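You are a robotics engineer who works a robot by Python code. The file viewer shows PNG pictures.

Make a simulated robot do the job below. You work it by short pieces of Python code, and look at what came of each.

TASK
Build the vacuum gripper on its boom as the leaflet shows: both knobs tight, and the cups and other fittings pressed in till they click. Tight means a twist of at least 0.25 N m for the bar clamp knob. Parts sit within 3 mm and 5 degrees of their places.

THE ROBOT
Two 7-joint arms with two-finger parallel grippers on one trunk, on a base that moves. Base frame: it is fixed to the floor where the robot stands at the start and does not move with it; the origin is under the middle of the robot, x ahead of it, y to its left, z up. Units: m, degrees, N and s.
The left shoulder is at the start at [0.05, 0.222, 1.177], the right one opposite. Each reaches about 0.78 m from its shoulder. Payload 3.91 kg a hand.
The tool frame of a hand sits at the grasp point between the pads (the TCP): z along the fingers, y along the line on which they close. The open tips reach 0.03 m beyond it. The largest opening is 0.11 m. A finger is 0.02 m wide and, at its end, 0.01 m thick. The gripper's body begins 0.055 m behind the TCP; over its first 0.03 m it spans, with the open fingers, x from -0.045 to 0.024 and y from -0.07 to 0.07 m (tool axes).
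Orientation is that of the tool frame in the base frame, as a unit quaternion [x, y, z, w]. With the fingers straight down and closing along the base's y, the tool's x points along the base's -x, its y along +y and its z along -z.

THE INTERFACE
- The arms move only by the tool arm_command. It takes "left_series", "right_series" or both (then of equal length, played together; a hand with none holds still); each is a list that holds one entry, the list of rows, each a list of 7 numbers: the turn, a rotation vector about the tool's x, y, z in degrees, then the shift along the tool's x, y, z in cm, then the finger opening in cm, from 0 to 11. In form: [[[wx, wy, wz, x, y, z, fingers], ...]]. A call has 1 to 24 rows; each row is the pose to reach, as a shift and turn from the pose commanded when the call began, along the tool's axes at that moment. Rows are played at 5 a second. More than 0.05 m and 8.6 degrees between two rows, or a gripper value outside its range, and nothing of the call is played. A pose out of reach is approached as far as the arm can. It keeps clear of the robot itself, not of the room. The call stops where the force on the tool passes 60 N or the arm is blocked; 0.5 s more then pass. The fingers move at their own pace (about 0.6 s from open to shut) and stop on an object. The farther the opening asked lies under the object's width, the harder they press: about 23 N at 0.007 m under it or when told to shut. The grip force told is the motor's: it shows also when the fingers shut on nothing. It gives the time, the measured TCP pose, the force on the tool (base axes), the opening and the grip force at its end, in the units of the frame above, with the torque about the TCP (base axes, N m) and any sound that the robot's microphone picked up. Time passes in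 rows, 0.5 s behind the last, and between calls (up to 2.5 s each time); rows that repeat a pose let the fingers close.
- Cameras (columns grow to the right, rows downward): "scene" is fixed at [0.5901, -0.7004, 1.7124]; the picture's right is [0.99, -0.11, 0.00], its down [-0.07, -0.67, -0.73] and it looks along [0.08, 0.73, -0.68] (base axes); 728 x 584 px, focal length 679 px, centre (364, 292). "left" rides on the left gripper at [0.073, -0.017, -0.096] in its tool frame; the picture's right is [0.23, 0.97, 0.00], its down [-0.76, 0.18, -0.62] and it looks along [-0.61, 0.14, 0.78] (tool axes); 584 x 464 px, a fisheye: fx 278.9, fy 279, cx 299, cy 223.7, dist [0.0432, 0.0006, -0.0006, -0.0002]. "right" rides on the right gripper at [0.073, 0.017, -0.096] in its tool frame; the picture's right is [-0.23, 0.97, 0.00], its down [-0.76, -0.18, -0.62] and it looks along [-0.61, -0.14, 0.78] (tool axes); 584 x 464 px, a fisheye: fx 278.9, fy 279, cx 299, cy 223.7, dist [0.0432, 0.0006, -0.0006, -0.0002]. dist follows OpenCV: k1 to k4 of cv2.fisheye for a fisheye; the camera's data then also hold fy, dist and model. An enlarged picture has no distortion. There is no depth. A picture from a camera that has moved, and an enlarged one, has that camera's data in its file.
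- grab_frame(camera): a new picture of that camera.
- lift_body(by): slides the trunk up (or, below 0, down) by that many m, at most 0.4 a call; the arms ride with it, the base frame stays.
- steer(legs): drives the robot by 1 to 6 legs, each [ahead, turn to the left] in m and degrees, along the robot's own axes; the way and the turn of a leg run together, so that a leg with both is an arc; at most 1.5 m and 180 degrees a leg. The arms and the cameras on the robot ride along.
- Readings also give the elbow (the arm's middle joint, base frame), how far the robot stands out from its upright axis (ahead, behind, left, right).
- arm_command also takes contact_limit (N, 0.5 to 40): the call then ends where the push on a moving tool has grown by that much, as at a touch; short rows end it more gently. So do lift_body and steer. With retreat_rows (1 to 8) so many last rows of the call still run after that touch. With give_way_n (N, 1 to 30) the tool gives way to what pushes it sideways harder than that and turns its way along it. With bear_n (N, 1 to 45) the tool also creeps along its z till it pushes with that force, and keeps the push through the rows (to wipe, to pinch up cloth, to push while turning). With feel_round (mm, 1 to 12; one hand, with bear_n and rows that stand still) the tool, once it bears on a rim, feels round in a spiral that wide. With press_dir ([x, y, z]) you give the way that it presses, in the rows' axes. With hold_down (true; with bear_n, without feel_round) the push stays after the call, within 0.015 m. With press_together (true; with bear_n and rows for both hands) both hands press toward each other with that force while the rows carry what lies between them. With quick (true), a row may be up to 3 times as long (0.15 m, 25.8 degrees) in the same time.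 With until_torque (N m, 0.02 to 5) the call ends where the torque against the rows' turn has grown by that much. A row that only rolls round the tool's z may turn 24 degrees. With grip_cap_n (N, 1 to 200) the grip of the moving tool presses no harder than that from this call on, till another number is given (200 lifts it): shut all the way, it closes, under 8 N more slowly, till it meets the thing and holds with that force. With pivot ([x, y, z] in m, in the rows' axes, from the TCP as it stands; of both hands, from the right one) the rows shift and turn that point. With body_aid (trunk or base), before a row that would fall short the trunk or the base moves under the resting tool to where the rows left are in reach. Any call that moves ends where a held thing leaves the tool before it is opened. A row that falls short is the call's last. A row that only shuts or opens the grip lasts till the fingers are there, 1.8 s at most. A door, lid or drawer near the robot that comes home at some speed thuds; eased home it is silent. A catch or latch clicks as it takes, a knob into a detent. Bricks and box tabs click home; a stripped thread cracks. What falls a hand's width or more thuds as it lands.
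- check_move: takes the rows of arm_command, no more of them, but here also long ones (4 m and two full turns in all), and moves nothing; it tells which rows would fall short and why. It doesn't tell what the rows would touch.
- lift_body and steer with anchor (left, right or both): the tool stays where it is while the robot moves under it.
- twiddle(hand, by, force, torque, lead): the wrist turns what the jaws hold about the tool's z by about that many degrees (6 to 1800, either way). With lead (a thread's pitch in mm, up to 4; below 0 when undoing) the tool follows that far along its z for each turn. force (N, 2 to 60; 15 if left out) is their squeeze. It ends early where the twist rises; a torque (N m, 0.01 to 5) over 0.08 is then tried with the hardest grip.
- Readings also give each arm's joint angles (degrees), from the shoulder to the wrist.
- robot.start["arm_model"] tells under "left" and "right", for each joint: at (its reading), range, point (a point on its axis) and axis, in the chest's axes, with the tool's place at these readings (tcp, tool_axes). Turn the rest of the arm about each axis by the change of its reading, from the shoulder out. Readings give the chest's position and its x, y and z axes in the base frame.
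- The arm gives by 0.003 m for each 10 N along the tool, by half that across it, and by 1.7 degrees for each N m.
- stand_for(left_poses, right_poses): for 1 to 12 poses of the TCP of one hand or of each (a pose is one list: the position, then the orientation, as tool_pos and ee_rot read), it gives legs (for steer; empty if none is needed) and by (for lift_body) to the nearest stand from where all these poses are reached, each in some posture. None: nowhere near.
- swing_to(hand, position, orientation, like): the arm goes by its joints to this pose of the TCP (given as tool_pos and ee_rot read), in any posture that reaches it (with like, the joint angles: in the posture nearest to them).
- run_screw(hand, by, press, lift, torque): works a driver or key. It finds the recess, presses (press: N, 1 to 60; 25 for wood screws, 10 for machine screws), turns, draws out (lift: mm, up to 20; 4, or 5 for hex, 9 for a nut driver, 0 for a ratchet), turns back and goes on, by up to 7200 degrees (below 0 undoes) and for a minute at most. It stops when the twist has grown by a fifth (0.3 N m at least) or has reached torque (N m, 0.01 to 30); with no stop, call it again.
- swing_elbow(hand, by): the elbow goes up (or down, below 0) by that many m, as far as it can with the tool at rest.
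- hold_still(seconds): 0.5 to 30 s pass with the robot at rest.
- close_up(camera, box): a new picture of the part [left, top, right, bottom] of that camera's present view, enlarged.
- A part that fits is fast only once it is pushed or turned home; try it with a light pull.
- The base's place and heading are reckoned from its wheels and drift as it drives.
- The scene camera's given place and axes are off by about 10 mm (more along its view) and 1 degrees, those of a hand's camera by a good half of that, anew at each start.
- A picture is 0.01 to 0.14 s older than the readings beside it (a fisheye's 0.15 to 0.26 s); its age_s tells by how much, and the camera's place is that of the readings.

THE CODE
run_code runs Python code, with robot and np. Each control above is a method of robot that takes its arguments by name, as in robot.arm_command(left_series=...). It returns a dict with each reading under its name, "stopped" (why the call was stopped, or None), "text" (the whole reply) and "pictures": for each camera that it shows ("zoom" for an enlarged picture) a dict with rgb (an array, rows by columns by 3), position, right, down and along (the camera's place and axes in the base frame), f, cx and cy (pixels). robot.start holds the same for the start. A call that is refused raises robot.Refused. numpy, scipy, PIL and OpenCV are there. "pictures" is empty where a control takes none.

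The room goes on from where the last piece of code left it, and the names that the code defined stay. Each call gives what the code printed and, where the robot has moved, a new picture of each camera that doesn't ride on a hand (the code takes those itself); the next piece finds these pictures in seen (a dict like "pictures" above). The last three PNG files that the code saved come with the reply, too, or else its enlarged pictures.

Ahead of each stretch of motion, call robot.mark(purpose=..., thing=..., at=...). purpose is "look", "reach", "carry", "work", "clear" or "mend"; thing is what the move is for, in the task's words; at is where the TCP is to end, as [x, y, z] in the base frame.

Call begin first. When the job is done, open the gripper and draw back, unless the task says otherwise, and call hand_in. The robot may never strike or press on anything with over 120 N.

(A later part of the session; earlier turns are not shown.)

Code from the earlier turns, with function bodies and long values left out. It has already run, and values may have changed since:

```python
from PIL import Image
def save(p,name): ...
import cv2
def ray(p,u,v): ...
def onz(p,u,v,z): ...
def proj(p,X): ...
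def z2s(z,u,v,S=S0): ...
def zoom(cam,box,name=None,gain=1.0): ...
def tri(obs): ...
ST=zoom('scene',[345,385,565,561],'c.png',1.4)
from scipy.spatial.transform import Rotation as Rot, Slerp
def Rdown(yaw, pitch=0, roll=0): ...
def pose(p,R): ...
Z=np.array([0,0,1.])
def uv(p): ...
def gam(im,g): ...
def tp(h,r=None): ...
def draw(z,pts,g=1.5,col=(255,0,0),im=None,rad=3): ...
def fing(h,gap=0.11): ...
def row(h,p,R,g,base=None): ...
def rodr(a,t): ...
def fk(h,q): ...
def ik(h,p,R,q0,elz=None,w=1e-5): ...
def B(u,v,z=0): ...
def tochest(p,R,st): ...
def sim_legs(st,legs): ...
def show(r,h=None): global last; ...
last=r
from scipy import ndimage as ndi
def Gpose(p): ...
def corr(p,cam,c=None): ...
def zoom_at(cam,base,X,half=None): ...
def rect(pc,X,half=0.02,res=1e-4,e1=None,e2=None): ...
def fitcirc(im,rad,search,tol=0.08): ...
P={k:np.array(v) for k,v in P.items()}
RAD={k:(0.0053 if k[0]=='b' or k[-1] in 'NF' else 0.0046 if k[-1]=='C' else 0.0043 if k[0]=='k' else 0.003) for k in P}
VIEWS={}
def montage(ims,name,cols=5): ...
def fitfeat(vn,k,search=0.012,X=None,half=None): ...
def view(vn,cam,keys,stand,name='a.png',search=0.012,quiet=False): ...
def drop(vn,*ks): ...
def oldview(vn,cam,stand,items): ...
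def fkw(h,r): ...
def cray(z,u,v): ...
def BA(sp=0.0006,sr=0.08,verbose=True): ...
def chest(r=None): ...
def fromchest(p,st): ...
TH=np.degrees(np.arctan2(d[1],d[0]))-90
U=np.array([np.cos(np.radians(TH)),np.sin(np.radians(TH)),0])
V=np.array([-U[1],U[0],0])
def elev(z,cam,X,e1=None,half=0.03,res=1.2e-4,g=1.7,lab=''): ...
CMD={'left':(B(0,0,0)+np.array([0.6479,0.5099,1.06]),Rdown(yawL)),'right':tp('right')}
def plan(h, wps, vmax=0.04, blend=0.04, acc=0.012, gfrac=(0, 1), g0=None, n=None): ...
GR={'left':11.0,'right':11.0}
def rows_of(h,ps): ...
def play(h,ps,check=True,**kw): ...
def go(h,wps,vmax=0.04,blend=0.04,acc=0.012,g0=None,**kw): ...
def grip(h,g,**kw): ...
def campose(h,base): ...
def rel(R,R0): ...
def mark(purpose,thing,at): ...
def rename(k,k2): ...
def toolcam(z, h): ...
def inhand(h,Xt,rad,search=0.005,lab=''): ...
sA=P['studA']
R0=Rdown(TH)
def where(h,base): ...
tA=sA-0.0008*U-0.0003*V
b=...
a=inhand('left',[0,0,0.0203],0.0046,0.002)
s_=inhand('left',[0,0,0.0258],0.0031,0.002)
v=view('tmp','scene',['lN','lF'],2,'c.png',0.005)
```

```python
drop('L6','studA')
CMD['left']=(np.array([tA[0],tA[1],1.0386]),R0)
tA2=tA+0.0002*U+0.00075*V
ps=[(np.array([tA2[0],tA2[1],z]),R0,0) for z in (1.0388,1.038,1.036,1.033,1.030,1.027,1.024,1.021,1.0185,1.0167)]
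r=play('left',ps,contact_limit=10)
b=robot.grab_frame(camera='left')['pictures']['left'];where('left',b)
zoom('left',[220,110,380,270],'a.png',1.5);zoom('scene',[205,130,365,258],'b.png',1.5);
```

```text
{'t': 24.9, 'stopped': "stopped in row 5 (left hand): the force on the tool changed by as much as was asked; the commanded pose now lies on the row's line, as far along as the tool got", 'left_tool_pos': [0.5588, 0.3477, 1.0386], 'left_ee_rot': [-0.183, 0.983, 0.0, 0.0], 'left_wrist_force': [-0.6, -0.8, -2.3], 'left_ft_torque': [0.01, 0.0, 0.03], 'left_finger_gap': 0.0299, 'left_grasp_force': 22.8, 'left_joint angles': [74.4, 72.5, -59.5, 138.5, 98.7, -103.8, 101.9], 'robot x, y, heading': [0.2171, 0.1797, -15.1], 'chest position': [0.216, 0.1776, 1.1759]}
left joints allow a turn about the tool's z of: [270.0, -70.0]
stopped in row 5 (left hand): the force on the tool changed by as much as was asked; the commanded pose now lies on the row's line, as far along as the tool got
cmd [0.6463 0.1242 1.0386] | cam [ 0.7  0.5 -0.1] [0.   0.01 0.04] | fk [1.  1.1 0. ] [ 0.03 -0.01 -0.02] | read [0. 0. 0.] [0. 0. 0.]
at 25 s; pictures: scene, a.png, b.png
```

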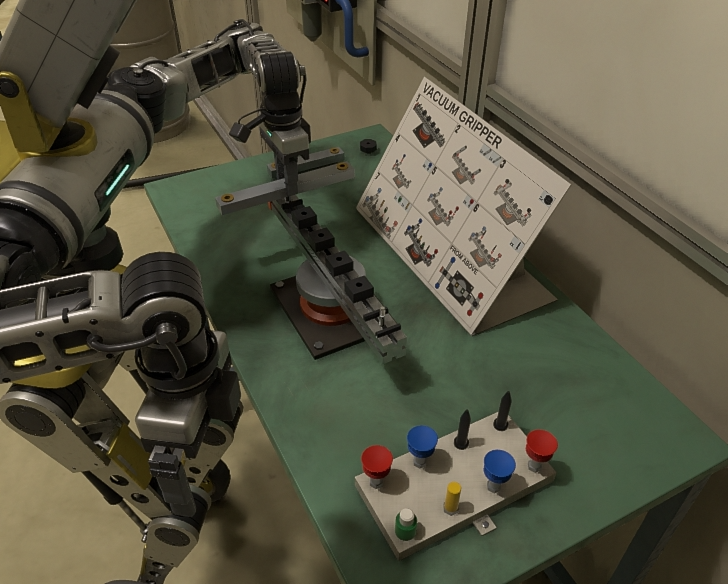

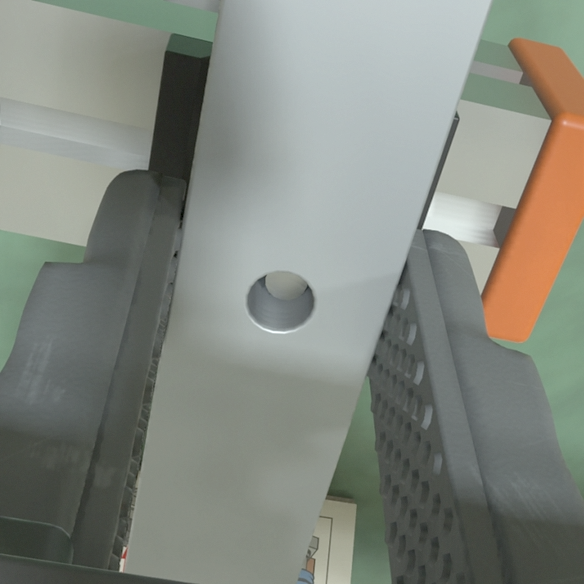

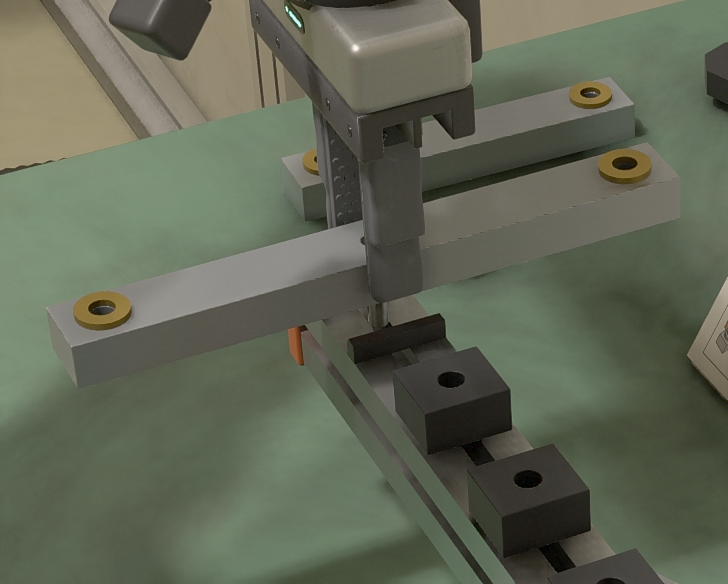

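```python
CMD['left']=(np.array([tA2[0],tA2[1],1.0386]),R0)
mark('mend','long bar',CMD['left'][0]+0.0015*Z)
r=play('left',[(CMD['left'][0]+0.0015*Z+0.0003*V,R0,0)])
def barpos(c,half,zt):
    P['lN']=np.array([c[0],c[1],zt])-half*U;P['lF']=P['lN']+2*half*U
    v=view('tmp','scene',['lN','lF'],2,'c.png',0.005,quiet=True);X=list(v['X'].values());VIEWS.pop('tmp');d=X[1]-X[0]
    return uv((X[0]+X[1])/2),np.degrees(np.arctan2(d[1],d[0]))-TH
zt=last['left_tool_pos'][2]
a=inhand('left',[0,0,0.0203],0.0046,0.002);s_=inhand('left',[0,0,zt-1.0128],0.0031,0.002);print(a[:2],s_[:2]);montage([a[2],s_[2]],'b.png')
view('L7','left',['b1','b2','k1','shortC','shortN'],2,'a.png',0.003);where('left',VIEWS['L7']['base'])
print(barpos(tA,0.112,zt-0.0171))
```

```text
{'t': 25.6, 'stopped': None, 'left_tool_pos': [0.5592, 0.349, 1.0395], 'left_ee_rot': [-0.183, 0.983, 0.0, -0.001], 'left_wrist_force': [0.2, -0.4, -3.9], 'left_ft_torque': [-0.02, -0.01, -0.01], 'left_finger_gap': 0.0299, 'left_grasp_force': 22.8, 'left_joint angles': [74.4, 72.8, -59.3, 138.5, 99.0, -103.8, 101.8], 'robot x, y, heading': [0.2171, 0.1797, -15.1], 'chest position': [0.2161, 0.1777, 1.176]}
left joints allow a turn about the tool's z of: [270.0, -70.0]
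(array([-0.0007,  0.0003,  0.0203]), np.float64(0.004758163191107229)) (array([-0.0019,  0.0006,  0.0267]), np.float64(0.002803299907564747))
b1 duv mm [ 1.9 -0.3]; b2 duv mm [ 1.9 -0.8]; k1 duv mm [1.7 1. ]; shortC duv mm [1.5 1.1]; shortN duv mm [1.3 1.1]; 
cmd [0.6465 0.1252 1.0401] | cam [ 0.8 -0.9 -0.8] [-0.06  0.04  0.09] | fk [ 1.   1.3 -0.7] [-0.05  0.09  0.2 ] | read [ 0.7  0.1 -0.6] [-0.02  0.11  0.08]

(array([0.6469, 0.1248, 1.0224]), np.float64(0.08453293798152828))
at 26 s; pictures: scene, b.png, a.png, c.png
```

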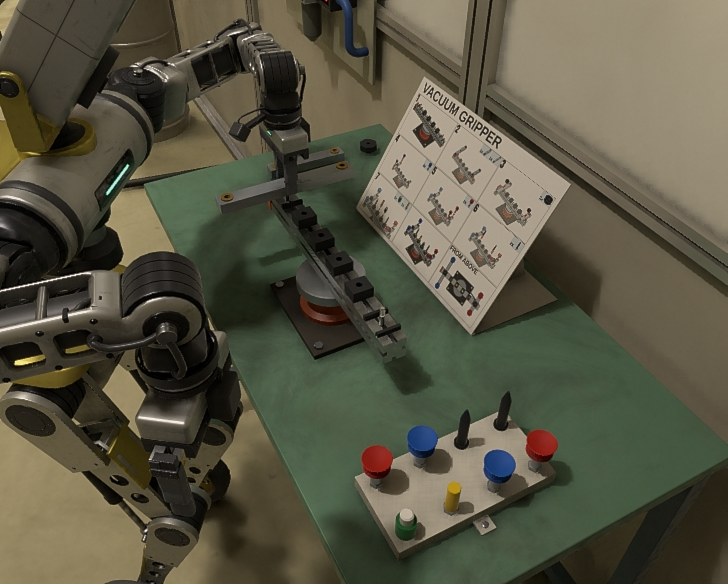

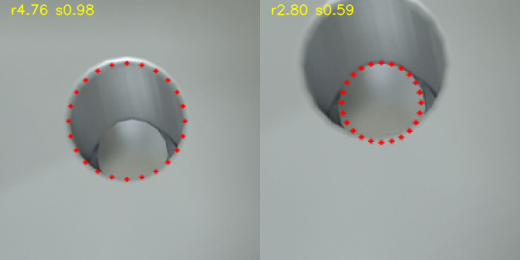

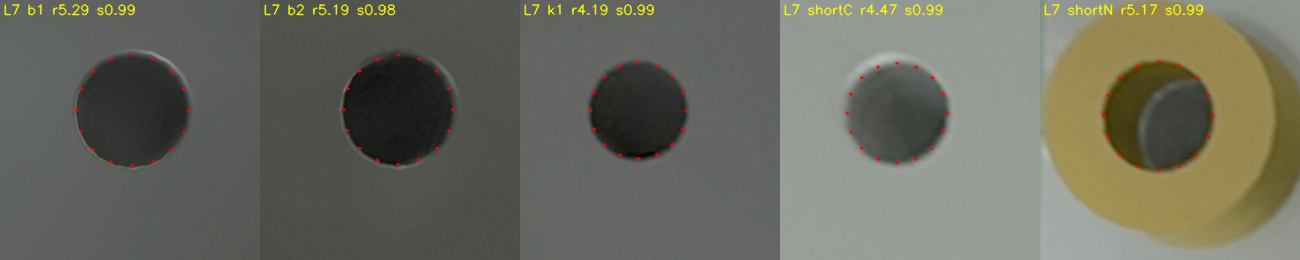

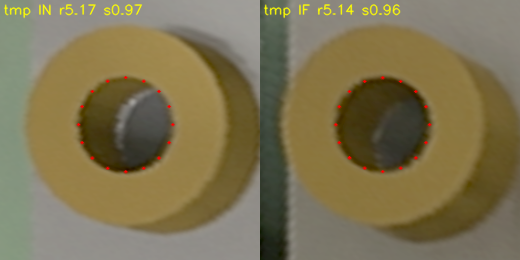

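```python
c=CMD['left'][0]+0.0005*U
mark('carry','long bar',[c[0],c[1],1.018])
ps=[(np.array([c[0],c[1],z]),R0,0) for z in (1.0402,1.0395,1.038,1.036,1.033,1.030,1.027,1.024,1.021,1.0185,1.0167)]
r=play('left',ps,contact_limit=10)
b=robot.grab_frame(camera='left')['pictures']['left'];where('left',b)
zoom('left',[220,110,380,270],'a.png',1.5);zoom('scene',[205,130,365,258],'b.png',1.5);
```

```text
{'t': 28.5, 'stopped': "stopped in row 11 (left hand): the force on the tool changed by as much as was asked; the commanded pose now lies on the row's line, as far along as the tool got", 'left_tool_pos': [0.5599, 0.3496, 1.0204], 'left_ee_rot': [-0.183, 0.983, 0.0, 0.0], 'left_wrist_force': [0.6, 1.2, -2.9], 'left_ft_torque': [-0.01, -0.05, 0.0], 'left_finger_gap': 0.0299, 'left_grasp_force': 22.9, 'left_joint angles': [71.5, 73.2, -60.9, 139.1, 95.2, -101.4, 101.1], 'robot x, y, heading': [0.2171, 0.1797, -15.1], 'chest position': [0.2161, 0.1776, 1.176]}
left joints allow a turn about the tool's z of: [270.0, -70.0]
stopped in row 11 (left hand): the force on the tool changed by as much as was asked; the commanded pose now lies on the row's line, as far along as the tool got
cmd [0.648  0.1256 1.0204] | cam [-0.2 -0.7  0.2] [-0.07 -0.07 -0.06] | fk [-0.4 -0.3  0.8] [-0.    0.05 -0.09] | read [0. 0. 0.] [0. 0. 0.]
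at 29 s; pictures: scene, a.png, b.png
```

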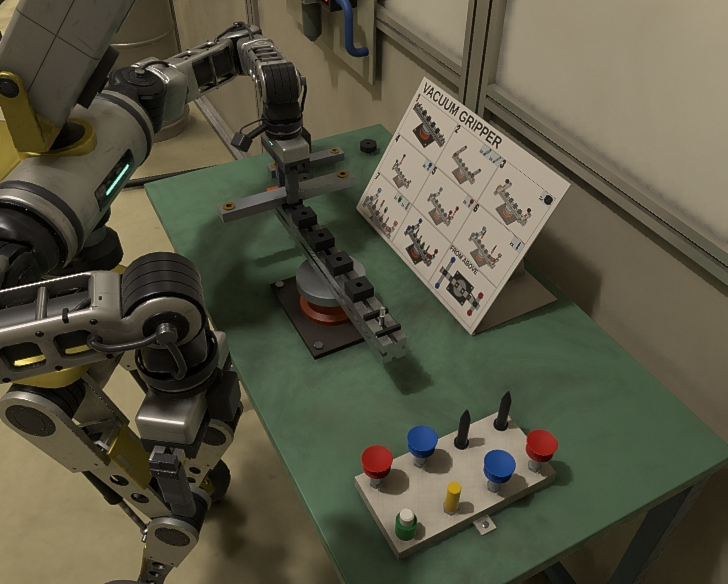

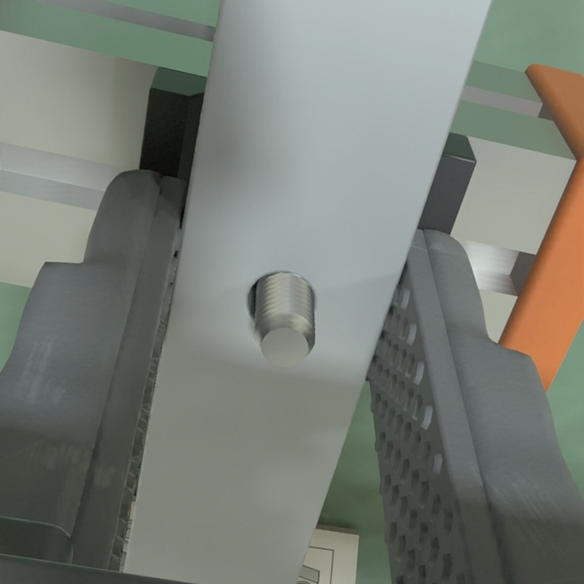

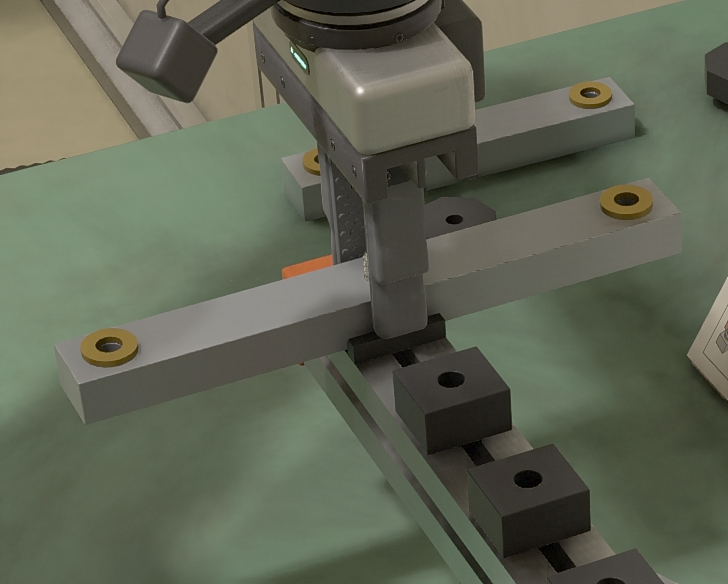

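```python
s_=inhand('left',[0,0,1.0205-1.0127],0.0031,0.003);print('stud in tool',s_[:2])
print('before',barpos(tA,0.112,1.0205-0.0171))
CMD['left']=(np.array([c[0],c[1],1.0203]),R0)
mark('clear','long bar',CMD['left'][0]+0.04*Z)
grip('left',4.8)
a=inhand('left',[0,0,0.0203],0.0046,0.003);print(a[:2]);montage([s_[2],a[2]],'a.png')
print('after',barpos(tA,0.112,1.0205-0.0171),barpos(tA,0.112,1.0018))
zoom('scene',[240,160,360,256],'b.png',1.7);
```

```text
stud in tool (array([0.0001, 0.0007, 0.0078]), np.float64(0.003074550523865971))

before (array([0.6479, 0.1247, 1.0034]), np.float64(0.1439658190238795))
{'t': 29.1, 'stopped': None, 'left_tool_pos': [0.559, 0.3499, 1.0203], 'left_ee_rot': [-0.183, 0.983, 0.0, 0.0], 'left_wrist_force': [-0.7, 0.3, -0.1], 'left_ft_torque': [0.03, 0.02, 0.01], 'left_finger_gap': 0.0479, 'left_grasp_force': 0.1, 'left_joint angles': [71.5, 73.3, -60.9, 139.3, 95.2, -101.3, 101.2], 'robot x, y, heading': [0.2171, 0.1797, -15.1], 'chest position': [0.216, 0.1776, 1.1761]}
left joints allow a turn about the tool's z of: [270.0, -70.0]
(array([-0.0003,  0.0005,  0.0203]), np.float64(0.004734212887590157))


after (array([0.6466, 0.1222, 1.0034]), np.float64(0.05499801538049809)) (array([0.6475, 0.1244, 1.0018]), np.float64(0.04188496492754368))
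at 29 s; pictures: scene, a.png, c.png, b.png
```

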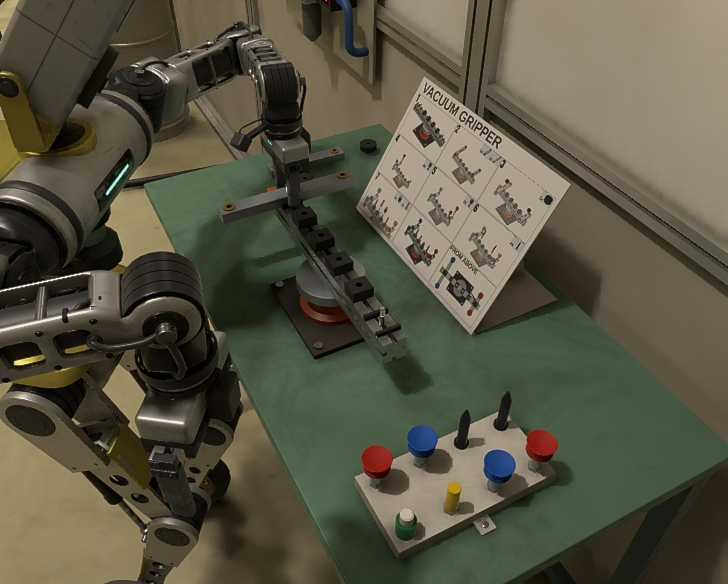

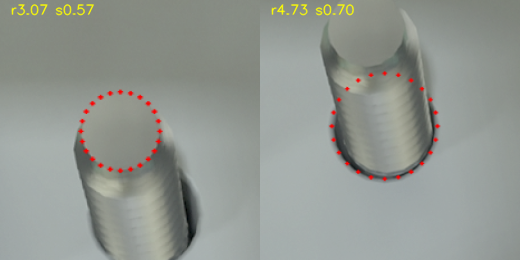

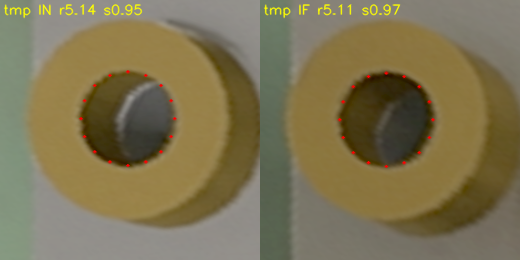

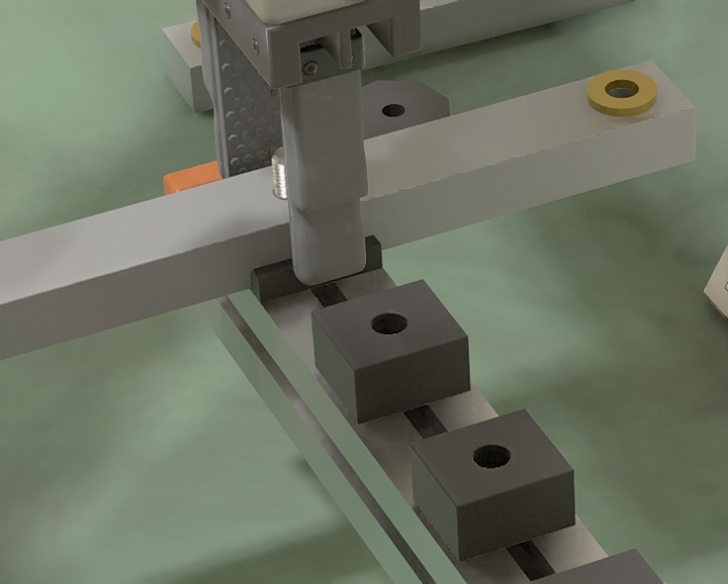

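```python
d=P['shortF']-P['shortN'];yawS=np.degrees(np.arctan2(d[1],d[0]));print(yawS)
gs=P['shortC']+0.0215*Z
mark('reach','short bar',gs)
c0=CMD['left'][0]
go('left',[(c0+0.05*Z,R0,4.8),(gs+0.15*Z-0.03*V-0.015*U,Rdown(yawS),4.8),(gs+0.035*Z,Rdown(yawS),4.8)],blend=0.06)
view('L8','left',['shortC','shortN','shortF','k1','k2'],2,'a.png',0.004);where('left',VIEWS['L8']['base']);save(VIEWS['L8']['base'],'b.png')
```

```text
19.566778712008432
{'t': 32.3, 'stopped': None, 'left_tool_pos': [0.6023, 0.6576, 0.9329], 'left_ee_rot': [-0.171, 0.985, -0.001, -0.001], 'left_wrist_force': [0.3, -0.2, -0.7], 'left_ft_torque': [-0.01, -0.02, 0.03], 'left_finger_gap': 0.0479, 'left_grasp_force': 0.1, 'left_joint angles': [66.4, 109.0, -83.9, 102.0, 94.3, -72.6, 27.3], 'robot x, y, heading': [0.2171, 0.1797, -15.1], 'chest position': [0.216, 0.1776, 1.1754]}
left joints allow a turn about the tool's z of: [200.0, -140.0]
shortC duv mm [-1.6  2.4]; shortN duv mm [0.7 2.2]; shortF duv mm [-4.1  2.6]; k1 duv mm [-0.3  4.9]; k2 duv mm [ 1.1 -2.9]; 
cmd [0.7987 0.396  0.9327] | cam [-0.4  1.3 -0.1] [-0.14  0.12  0.07] | fk [0.2 1.7 0.8] [-0.1   0.08 -0.02] | read [-0.7  2.   0.2] [-0.13  0.09  0.13]
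at 32 s; pictures: scene, a.png, b.png
```

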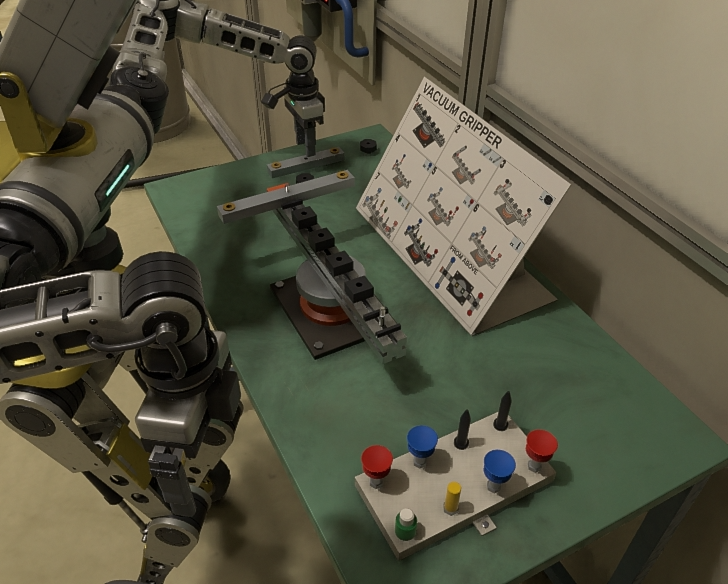

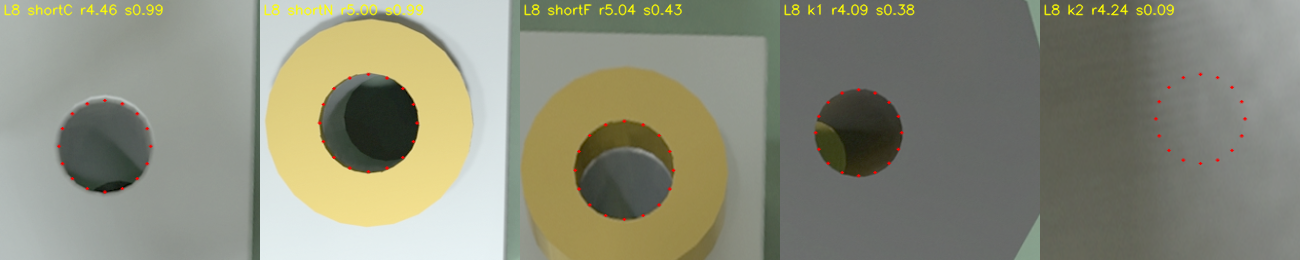

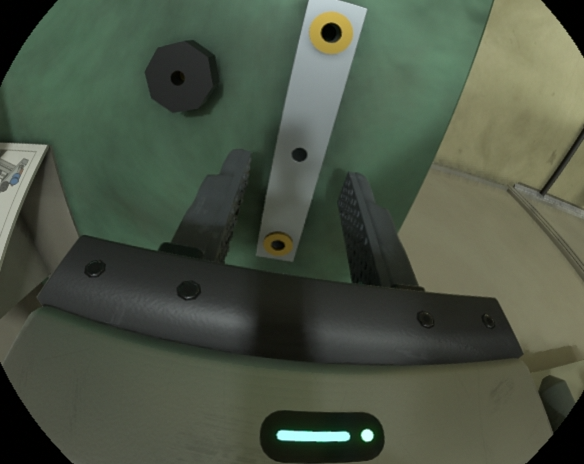

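```python
view('L8','left',['shortC','shortN','shortF','k1'],2,'a.png',0.007);where('left',VIEWS['L8']['base']);print(VIEWS['L8']['base']['age_s'])
view('tmp','scene',['shortN','shortF','k2'],2,'b.png',0.007);VIEWS.pop('tmp');
```

```text
shortC duv mm [-1.6  2.4]; shortN duv mm [0.7 2.2]; shortF duv mm [-4.1  2.6]; k1 duv mm [-0.3  4.9]; 
cmd [0.7987 0.396  0.9327] | cam [-0.4  1.3 -0.1] [-0.14  0.12  0.07] | fk [0.2 1.7 0.8] [-0.1   0.08 -0.02] | read [-0.7  2.   0.2] [-0.13  0.09  0.13]
0.226
shortN duv mm [0.  0.1]; shortF duv mm [-0.   0.1]; k2 duv mm [0. 0.];
at 32 s; pictures: a.png, b.png
```

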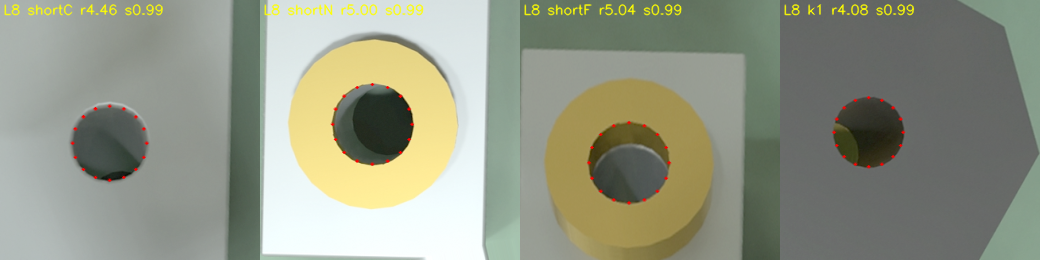

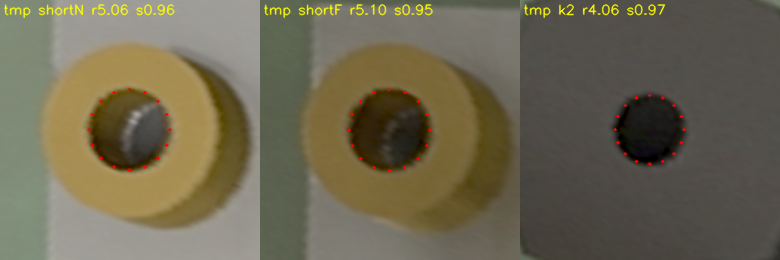

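```python
r=robot.hold_still(seconds=0.5);show(r,'left')
view('L8','left',['shortC','shortN','shortF','k1'],2,'a.png',0.007);where('left',VIEWS['L8']['base']);print(VIEWS['L8']['base']['age_s'])
```

```text
{'t': 32.8, 'stopped': None, 'left_tool_pos': [0.6021, 0.6577, 0.9331], 'left_ee_rot': [-0.171, 0.985, -0.001, -0.001], 'left_wrist_force': [-1.1, 0.4, 0.1], 'left_ft_torque': [-0.01, 0.01, 0.01], 'left_finger_gap': 0.0479, 'left_grasp_force': 0.0, 'left_joint angles': [66.4, 109.1, -83.9, 102.1, 94.3, -72.6, 27.4], 'robot x, y, heading': [0.2171, 0.1797, -15.1], 'chest position': [0.2159, 0.1776, 1.1754]}

shortC duv mm [-0.   1.5]; shortN duv mm [-0.3  1.3]; shortF duv mm [0.  1.7]; k1 duv mm [0.1 1.3]; 
cmd [0.7987 0.396  0.9327] | cam [-0.6  1.5  0.1] [-0.1   0.06  0.1 ] | fk [-0.3  2.   1. ] [-0.09  0.07  0.08] | read [-0.9  2.1  0.4] [-0.13  0.09  0.13]
0.202
at 33 s; pictures: scene, a.png
```

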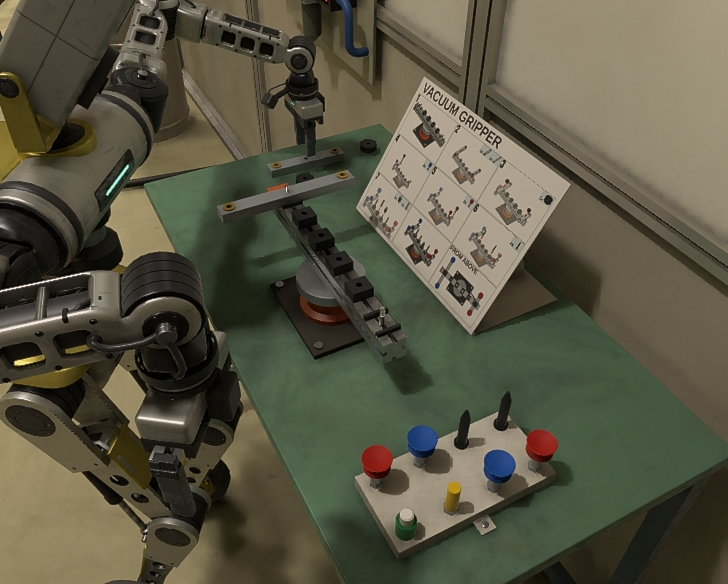

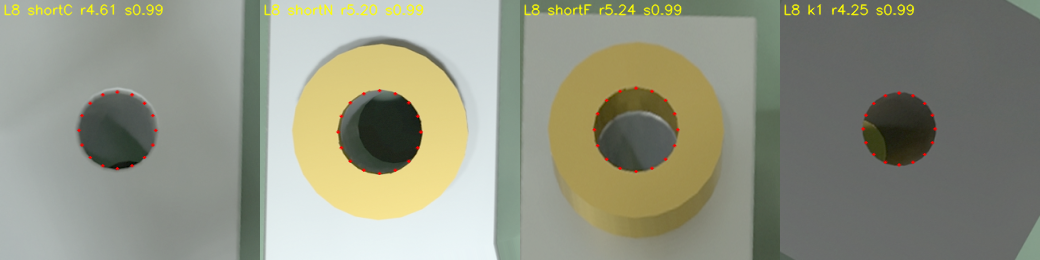

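```python
def soften(h,ps):
    # split the last step so that the hand eases out and the next picture is not stale
    pa,Ra,ga=ps[-2] if len(ps)>1 else (*CMD[h],GR[h]);pb,Rb,gb=ps[-1];sl=Slerp([0,1],Rot.concatenate([Ra,Rb]))
    return ps[:-1]+[(pa+t*(pb-pa),sl(t),gb) for t in (0.75,0.97,1.0)]
def gos(h,wps,vmax=0.04,blend=0.04,acc=0.012,g0=None,**kw): return play(h,soften(h,plan(h,wps,vmax,blend,acc,g0=g0)),**kw)
RS=Rdown(yawS)
gs=gs+0.0005*U
go('left',[(gs,RS,4.4)],acc=0.008)
grip('left',0)
aS=inhand('left',[0,0,0.0215],0.0046,0.004);print(aS[:2])
assert np.linalg.norm(aS[0][:2])<0.002 and abs(last['left_finger_gap']-0.03)<0.002
sB=P['studB']
mark('carry','short bar',sB+0.007*Z)
p1=gs.copy();p1[2]=1.075;p1+=-0.03*U-0.03*V
ps=plan('left',[(gs+0.03*Z,RS,0),(p1,R0,0),(B(0.69,0.15,1.085),R0,0),(sB+0.10*V+0.068*Z+0.003*U,R0,0),(sB+0.036*V+0.052*Z,R0,0)],vmax=0.045,blend=0.08,acc=0.012)
ps=soften('left',ps);print(len(ps));print(np.array([uv(p[0]) for p in ps]))
print(robot.check_move(left_series=[rows_of('left',ps)])['text'])
```

```text
{'t': 33.9, 'stopped': None, 'left_tool_pos': [0.604, 0.6549, 0.8981], 'left_ee_rot': [-0.171, 0.985, -0.001, 0.0], 'left_wrist_force': [0.0, 0.1, -0.5], 'left_ft_torque': [0.02, 0.05, 0.02], 'left_finger_gap': 0.0447, 'left_grasp_force': 0.1, 'left_joint angles': [64.2, 106.6, -88.3, 100.5, 93.3, -66.0, 27.9], 'robot x, y, heading': [0.2171, 0.1797, -15.1], 'chest position': [0.2159, 0.1775, 1.1754]}
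left joints allow a turn about the tool's z of: [200.0, -140.0]
{'t': 34.5, 'stopped': None, 'left_tool_pos': [0.6039, 0.6552, 0.8979], 'left_ee_rot': [-0.171, 0.985, -0.001, 0.0], 'left_wrist_force': [-1.3, 0.6, 0.8], 'left_ft_torque': [-0.02, 0.01, -0.02], 'left_finger_gap': 0.0297, 'left_grasp_force': 23.3, 'left_joint angles': [64.2, 106.6, -88.3, 100.4, 93.3, -66.0, 27.8], 'robot x, y, heading': [0.2171, 0.1798, -15.1], 'chest position': [0.2159, 0.1776, 1.1754]}
left joints allow a turn about the tool's z of: [200.0, -140.0]
(array([-0.0002,  0.0001,  0.0215]), np.float64(0.004669957155386513))
22
[[ 0.7992  0.396   0.9096]
 [ 0.7978  0.3946  0.9332]
 [ 0.7911  0.3879  0.9676]
 [ 0.7823  0.3789  1.0102]
 [ 0.7722  0.3633  1.0446]
 [ 0.7602  0.338   1.0671]
 [ 0.7462  0.303   1.0776]
 [ 0.7308  0.2613  1.0798]
 [ 0.7155  0.2194  1.0818]
 [ 0.7017  0.1771  1.0833]
 [ 0.6906  0.1341  1.084 ]
 [ 0.682   0.0905  1.084 ]
 [ 0.6755  0.0463  1.0834]
 [ 0.6694  0.0021  1.0828]
 [ 0.6632 -0.0422  1.0821]
 [ 0.657  -0.0864  1.0815]
 [ 0.6514 -0.1305  1.0795]
 [ 0.6487 -0.1654  1.0734]
 [ 0.6476 -0.1885  1.0676]
 [ 0.6472 -0.1972  1.0654]
 [ 0.6471 -0.1997  1.0648]
 [ 0.6471 -0.2     1.0647]]
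every row is in reach
at 35 s; pictures: scene, 248_zoom.png
```

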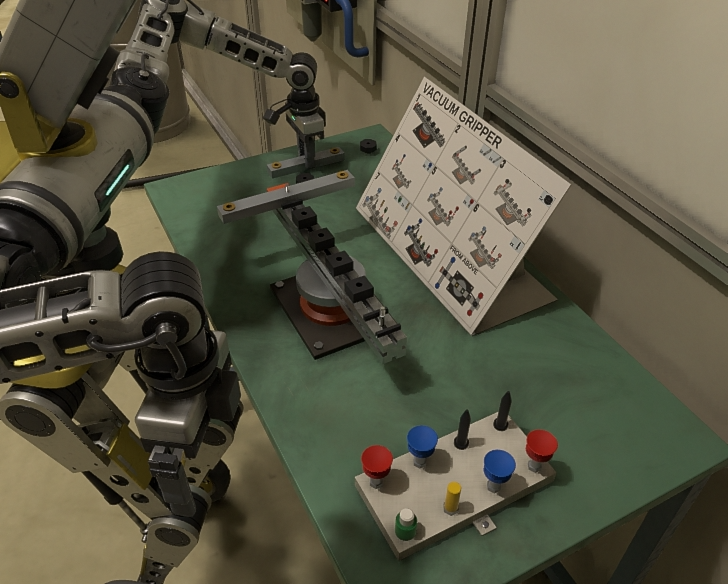

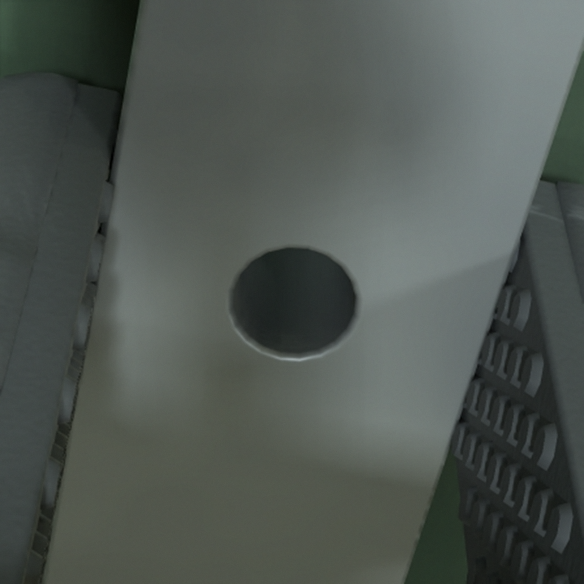

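```python
play('left',ps,check=False)
view('L9','left',['studB','b4','b3','b2'],2,'a.png',0.005);where('left',VIEWS['L9']['base']);save(VIEWS['L9']['base'],'b.png')
aS=inhand('left',[0,0,0.0215],0.0046,0.004);print(aS[:2])
zt=np.mean([tp('left')[0][2],fkw('left',last)[0][2],campose('left',VIEWS['L9']['base'])[0][2]])
print(zt,barpos(CMD['left'][0],0.072,zt-0.0183),uv(sB))
```

```text
{'t': 39.3, 'stopped': None, 'left_tool_pos': [0.6765, 0.0431, 1.0657], 'left_ee_rot': [-0.181, 0.983, -0.003, -0.001], 'left_wrist_force': [-0.5, 0.0, -3.9], 'left_ft_torque': [0.0, 0.0, 0.0], 'left_finger_gap': 0.0298, 'left_grasp_force': 22.9, 'left_joint angles': [95.4, 8.1, -82.8, 73.7, 93.0, -98.9, 102.2], 'robot x, y, heading': [0.2171, 0.1798, -15.1], 'chest position': [0.2167, 0.1758, 1.1778]}
left joints allow a turn about the tool's z of: [270.0, -70.0]
studB duv mm [1.3 1.5]; b4 duv mm [1.1 1.5]; b3 duv mm [0.8 1.5]; b2 duv mm [0.5 1.6]; 
cmd [ 0.6471 -0.2     1.0647] | cam [ 0.4 -0.2  0.5] [-0.1   0.01  0.04] | fk [ 0.9 -1.9  0.1] [-0.22  0.02 -0.01] | read [-0.1 -2.3  1. ] [-0.36  0.05 -0.14]
(array([-0.0003,  0.0002,  0.0215]), np.float64(0.004701253235046258))

1.0652428484441452 (array([ 0.6469, -0.2019,  1.0469]), np.float64(-0.17498121025872138)) [ 0.6471 -0.236   1.0127]
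at 39 s; pictures: scene, a.png, b.png, c.png
```

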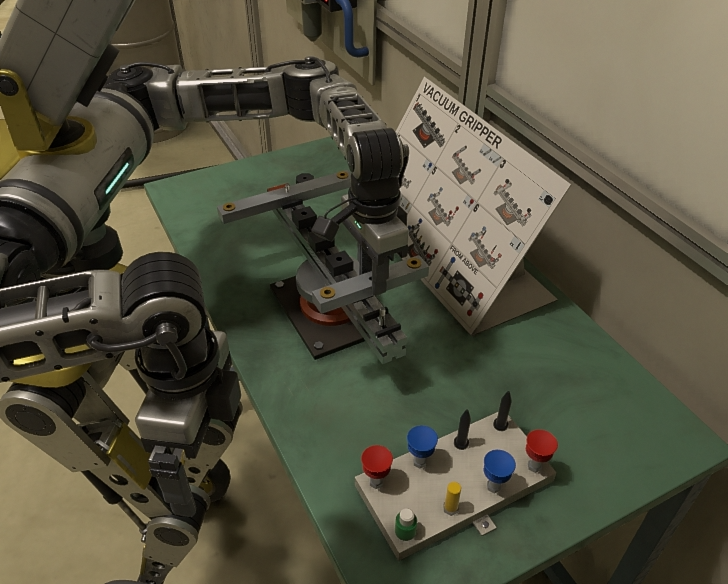

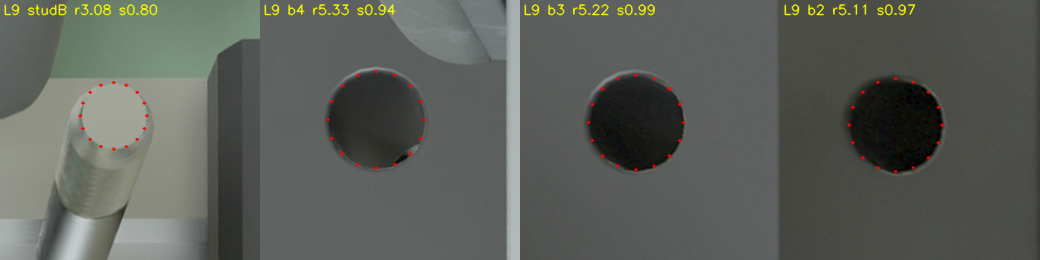

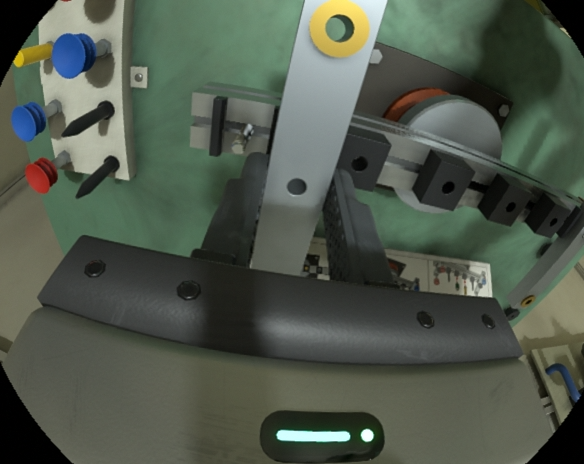

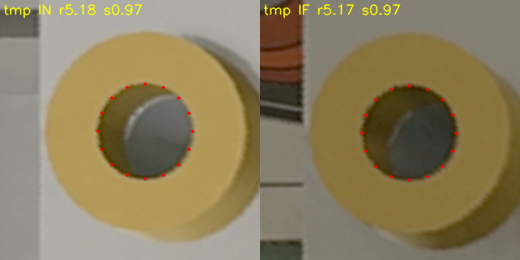

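```python
sc=corr(ST,'scene')
for n,c_,z,rd in [('red1',(106.5,243),0.937,.0205),('blue1',(256,177),0.937,.0205),('blue2',(511,258),0.937,.0205),('red2',(651,189),0.937,.0205),('green',(205,430),0.919,.008),('yellow',(362,340),0.930,.008)]:
    P[n]=onz(sc,*c_,z);RAD[n]=rd
for n,c_ in (('pin1',(404,85)),('pin2',(541,24))): P[n]=onz(sc,*c_,0.947);RAD[n]=0.0017
tray=['red1','blue1','blue2','red2','green','yellow','pin1','pin2']
view('S3','scene',tray,2,'a.png',0.003)
def addview(vn,keys,name,search=0.005):
    vw=VIEWS[vn];ims=[]
    for k in keys:
        try: z=zoom_at(vw['cam'],vw['base'],P[k])
        except robot.Refused as e: print(k,e);continue
        if z is None: continue
        vw['z'][k]=z;t,Xf=fitfeat(vn,k,search);ims.append(t);print(k,np.round(1000*uv(Xf-P[k])[:2],1),end='; ')
    print();montage(ims,name)
addview('L9',['blue1','blue2','red2','pin1','pin2','yellow'],'b.png',0.008)
c0=CMD['left'][0];tB=c0+0.00035*U-0.0343*V;RB_=Rdown(TH+0.1)
gos('left',[(tB-0.001*Z,RB_,0),(tB-0.008*Z,RB_,0)],vmax=0.02,acc=0.008,blend=0.005)
view('L10','left',['b4','b3','b2'],2,'d.png',0.005);where('left',VIEWS['L10']['base'])
zt=np.mean([tp('left')[0][2],fkw('left',last)[0][2],campose('left',VIEWS['L10']['base'])[0][2]])
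print(zt,barpos(CMD['left'][0],0.072,zt-0.0183),uv(sB))
for f_ in 'dab': Image.open(f_+'.png').save(f_+'2.png')
```

```text
red1 duv mm [-0.5 -0.4]; blue1 duv mm [0.2 0.1]; blue2 duv mm [ 0.  -0.4]; red2 duv mm [-0.2 -0.8]; green duv mm [-0.1 -0.4]; yellow duv mm [-0.1 -0.2]; pin1 duv mm [-0.   0.1]; pin2 duv mm [0.  0.1]; 
blue1 [1.9 0.4]; blue2 [ 2.4 -0.2]; red2 [ 2.5 -0.4]; pin1 [-5.1 -6.1]; pin2 [ 0.7 -6.2]; yellow [1.8 0. ]; 
{'t': 40.6, 'stopped': None, 'left_tool_pos': [0.6894, 0.0132, 1.057], 'left_ee_rot': [-0.181, 0.983, -0.003, -0.001], 'left_wrist_force': [-0.6, 0.7, -2.2], 'left_ft_torque': [0.0, 0.0, 0.02], 'left_finger_gap': 0.0298, 'left_grasp_force': 22.8, 'left_joint angles': [95.0, 0.8, -83.5, 62.1, 91.4, -98.0, 97.7], 'robot x, y, heading': [0.2171, 0.1798, -15.1], 'chest position': [0.2166, 0.1758, 1.1778]}
left joints allow a turn about the tool's z of: [270.0, -70.0]
b4 duv mm [2.  0.2]; b3 duv mm [1.8 0.2]; b2 duv mm [ 1.6 -0.1]; 
cmd [ 0.6475 -0.2343  1.0567] | cam [ 1.8 -1.5  0.9] [-0.21  0.09 -0.13] | fk [ 0.9 -1.6  0.4] [-0.13 -0.   -0.11] | read [ 0.8 -0.5  0.3] [-0.36  0.05 -0.24]

1.0572653530996436 (array([ 0.6473, -0.2358,  1.039 ]), np.float64(-0.16701411677732025)) [ 0.6471 -0.236   1.0127]
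at 41 s; pictures: scene, d2.png, a2.png, b2.png
```

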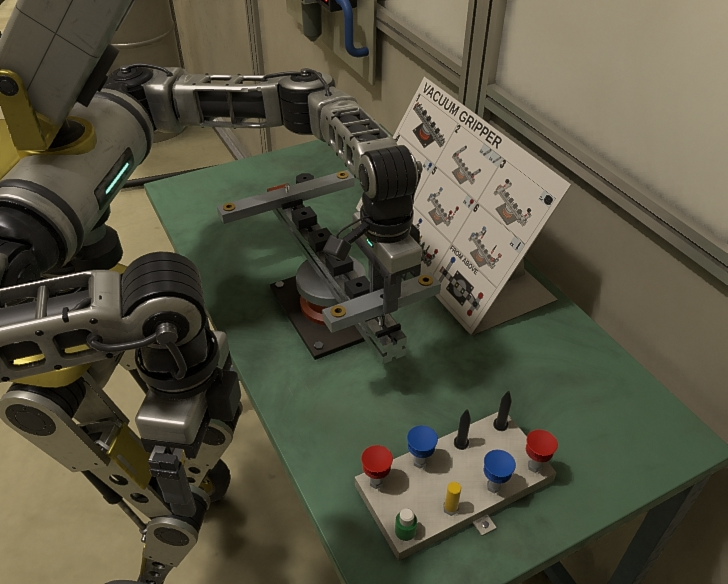

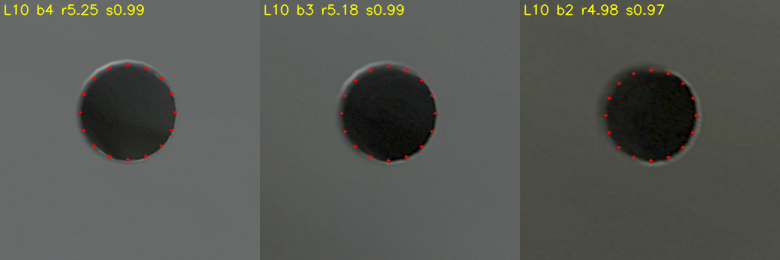

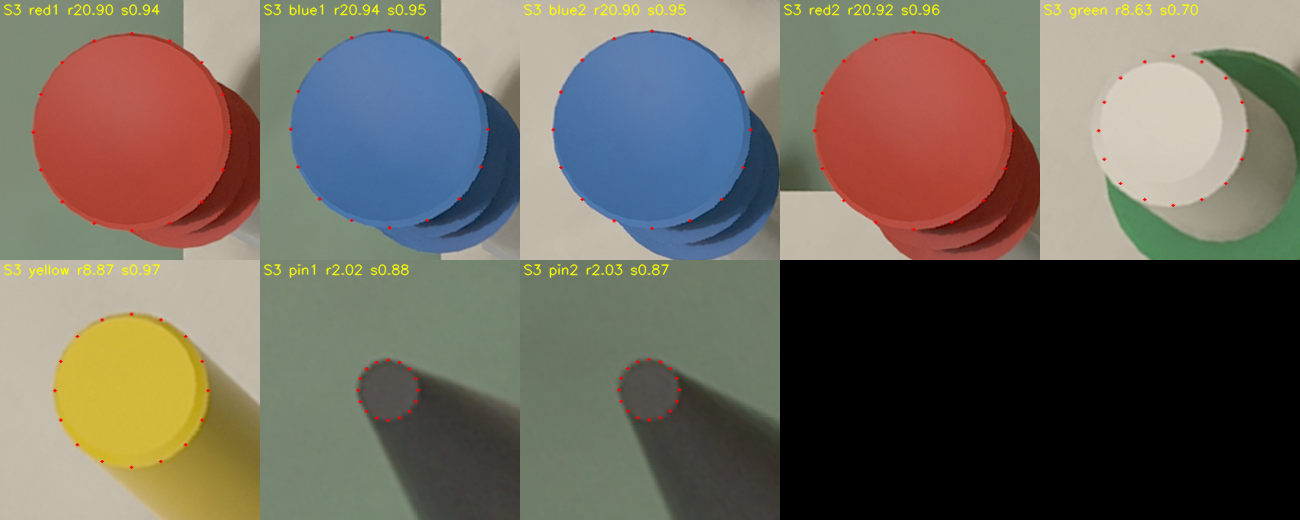

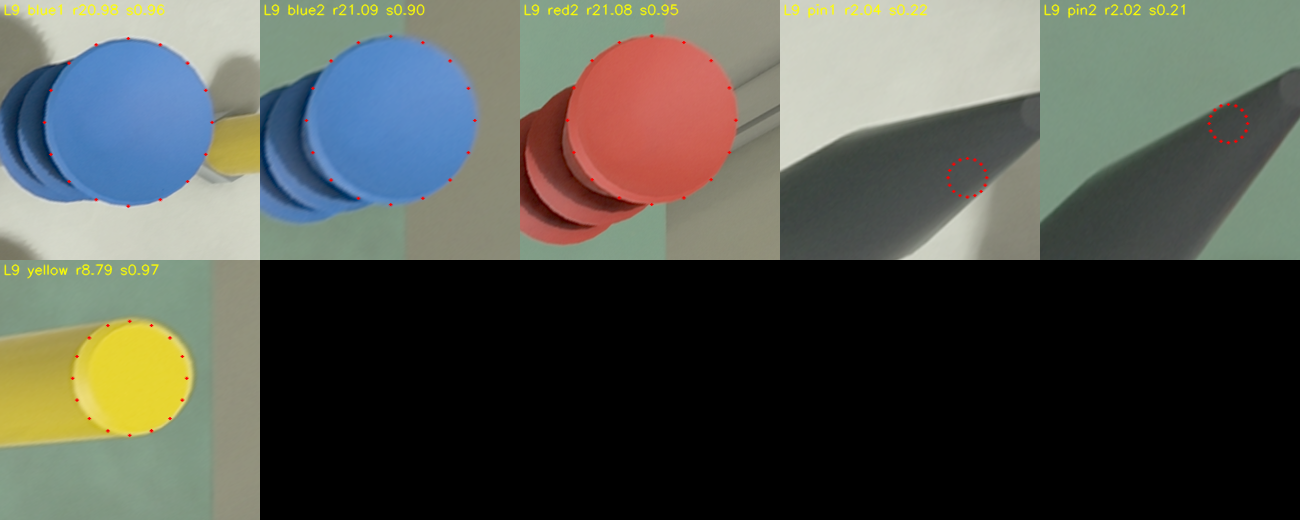

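```python
drop('L9','pin1','pin2')
c=CMD['left'][0]-0.0002*U
r=go('left',[(np.array([c[0],c[1],1.0175]),RB_,0)],vmax=0.004,acc=0.002,contact_limit=10)
b=robot.grab_frame(camera='left')['pictures']['left'];where('left',b)
zoom('left',[220,110,380,270],'a.png',1.5);zoom('scene',[305,260,465,388],'b.png',1.5);
```

```text
{'t': 43.1, 'stopped': None, 'left_tool_pos': [0.6892, 0.0135, 1.0211], 'left_ee_rot': [-0.181, 0.983, -0.002, 0.0], 'left_wrist_force': [0.2, 0.6, 4.0], 'left_ft_torque': [0.11, 0.07, -0.01], 'left_finger_gap': 0.0298, 'left_grasp_force': 23.2, 'left_joint angles': [91.1, 1.4, -84.9, 63.7, 88.7, -95.0, 98.3], 'robot x, y, heading': [0.2171, 0.1797, -15.1], 'chest position': [0.2162, 0.1759, 1.1779]}
left joints allow a turn about the tool's z of: [270.0, -70.0]
cmd [ 0.6473 -0.2343  1.0175] | cam [ 0.9 -0.6  2.9] [-0.18 -0.02 -0.12] | fk [ 0.6 -1.2  3.1] [-0.08 -0.05 -0.12] | read [ 1.  -0.2  3.6] [-0.23 -0.04 -0.24]
at 43 s; pictures: scene, a.png, b.png
```

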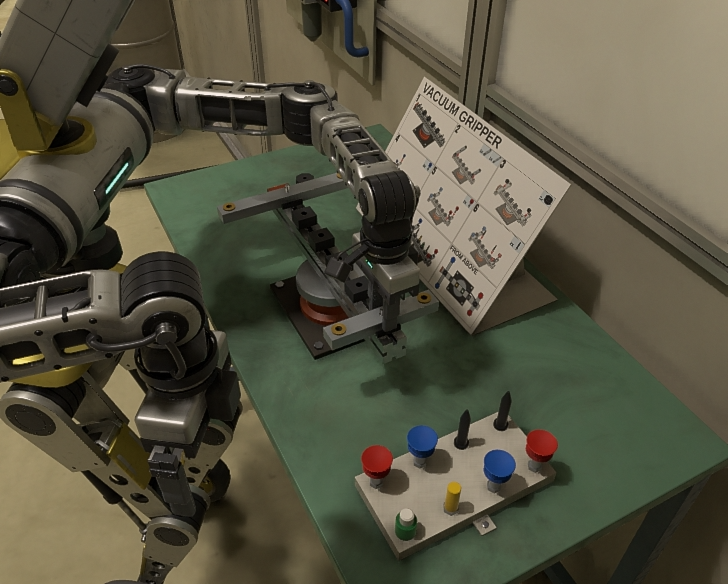

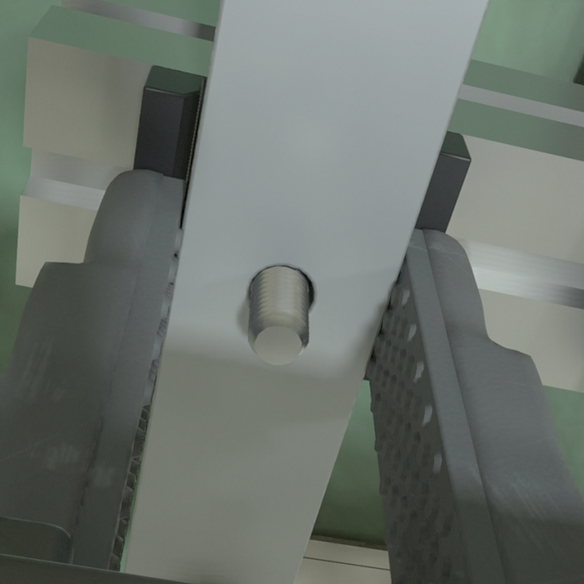

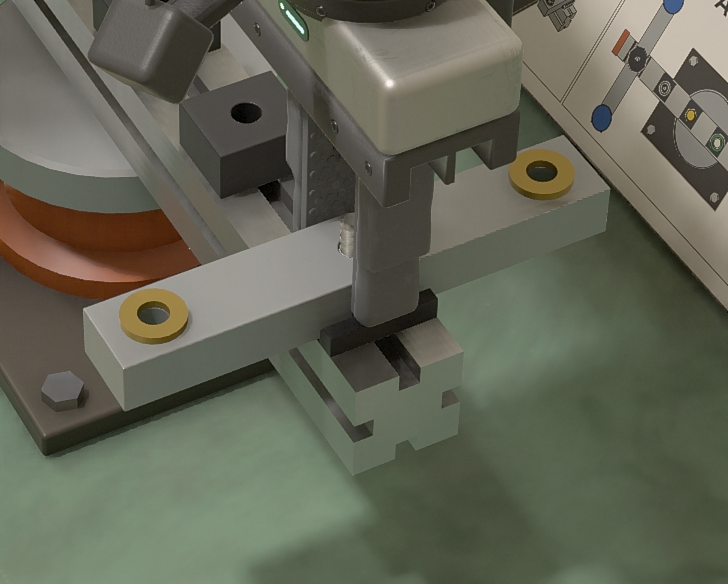

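```python
def octa(im,n,lab=''):
    g=np.log(ndi.gaussian_filter(im.astype(float),(2,2,0))+12);gy,gx=np.gradient(g,axis=(0,1));best=(-1,)
    t=np.linspace(-60,60,13)
    for ap in np.arange(176,204,1.):
        for ph in np.arange(-22.5,22.5,.5):
            a=np.radians(ph+45*np.arange(8))[:,None];nx,ny=-np.sin(a),-np.cos(a)   # normal: angle from +U (up) toward +V (left)
            X_=n+ap*nx-t*ny;Y_=n+ap*ny+t*nx;xi=np.round(X_).astype(int);yi=np.round(Y_).astype(int)
            e=np.tanh(np.linalg.norm(gx[yi,xi]*nx[...,None]+gy[yi,xi]*ny[...,None],axis=2)/.08).mean()
            if e>best[0]:best=(e,ap,ph)
    e,ap,ph=best;o=gam(im,1.8).copy();a=np.radians(ph+22.5+45*np.arange(8));r_=ap/np.cos(np.pi/8)
    for x,y in zip(n-r_*np.sin(a),n-r_*np.cos(a)):cv2.circle(o,(int(x),int(y)),3,(255,0,0),-1)
    return best,o
ims=[];KPH={}
for vn,k in (('L8','k1'),('L3','k2')):
    vw=VIEWS[vn];pc=corr(vw['z'][k],'left');d=Gpose(pc)[1].apply(vw['obs'][k]);X=pc['position']+d*(P[k][2]-pc['position'][2])/d[2]
    im,n=rect(pc,X,0.026);b_,o=octa(im,n);print(k,b_,uv(P[k]));ims.append(o);KPH[k]=b_[2]
ims.append(cv2.resize(elev(VIEWS['L9']['z']['studB'],'left',VIEWS['L9']['X']['studB']-0.008*Z,half=0.012,res=5e-5),ims[0].shape[:2]))
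montage(ims,'a.png')
```

```text
k1 (np.float64(0.8896034881692407), np.float64(195.0), np.float64(15.5)) [0.7623 0.3206 0.8786]
k2 (np.float64(0.8413654048961665), np.float64(194.0), np.float64(21.5)) [0.9554 0.3876 0.8786]
at 43 s; pictures: a.png
```

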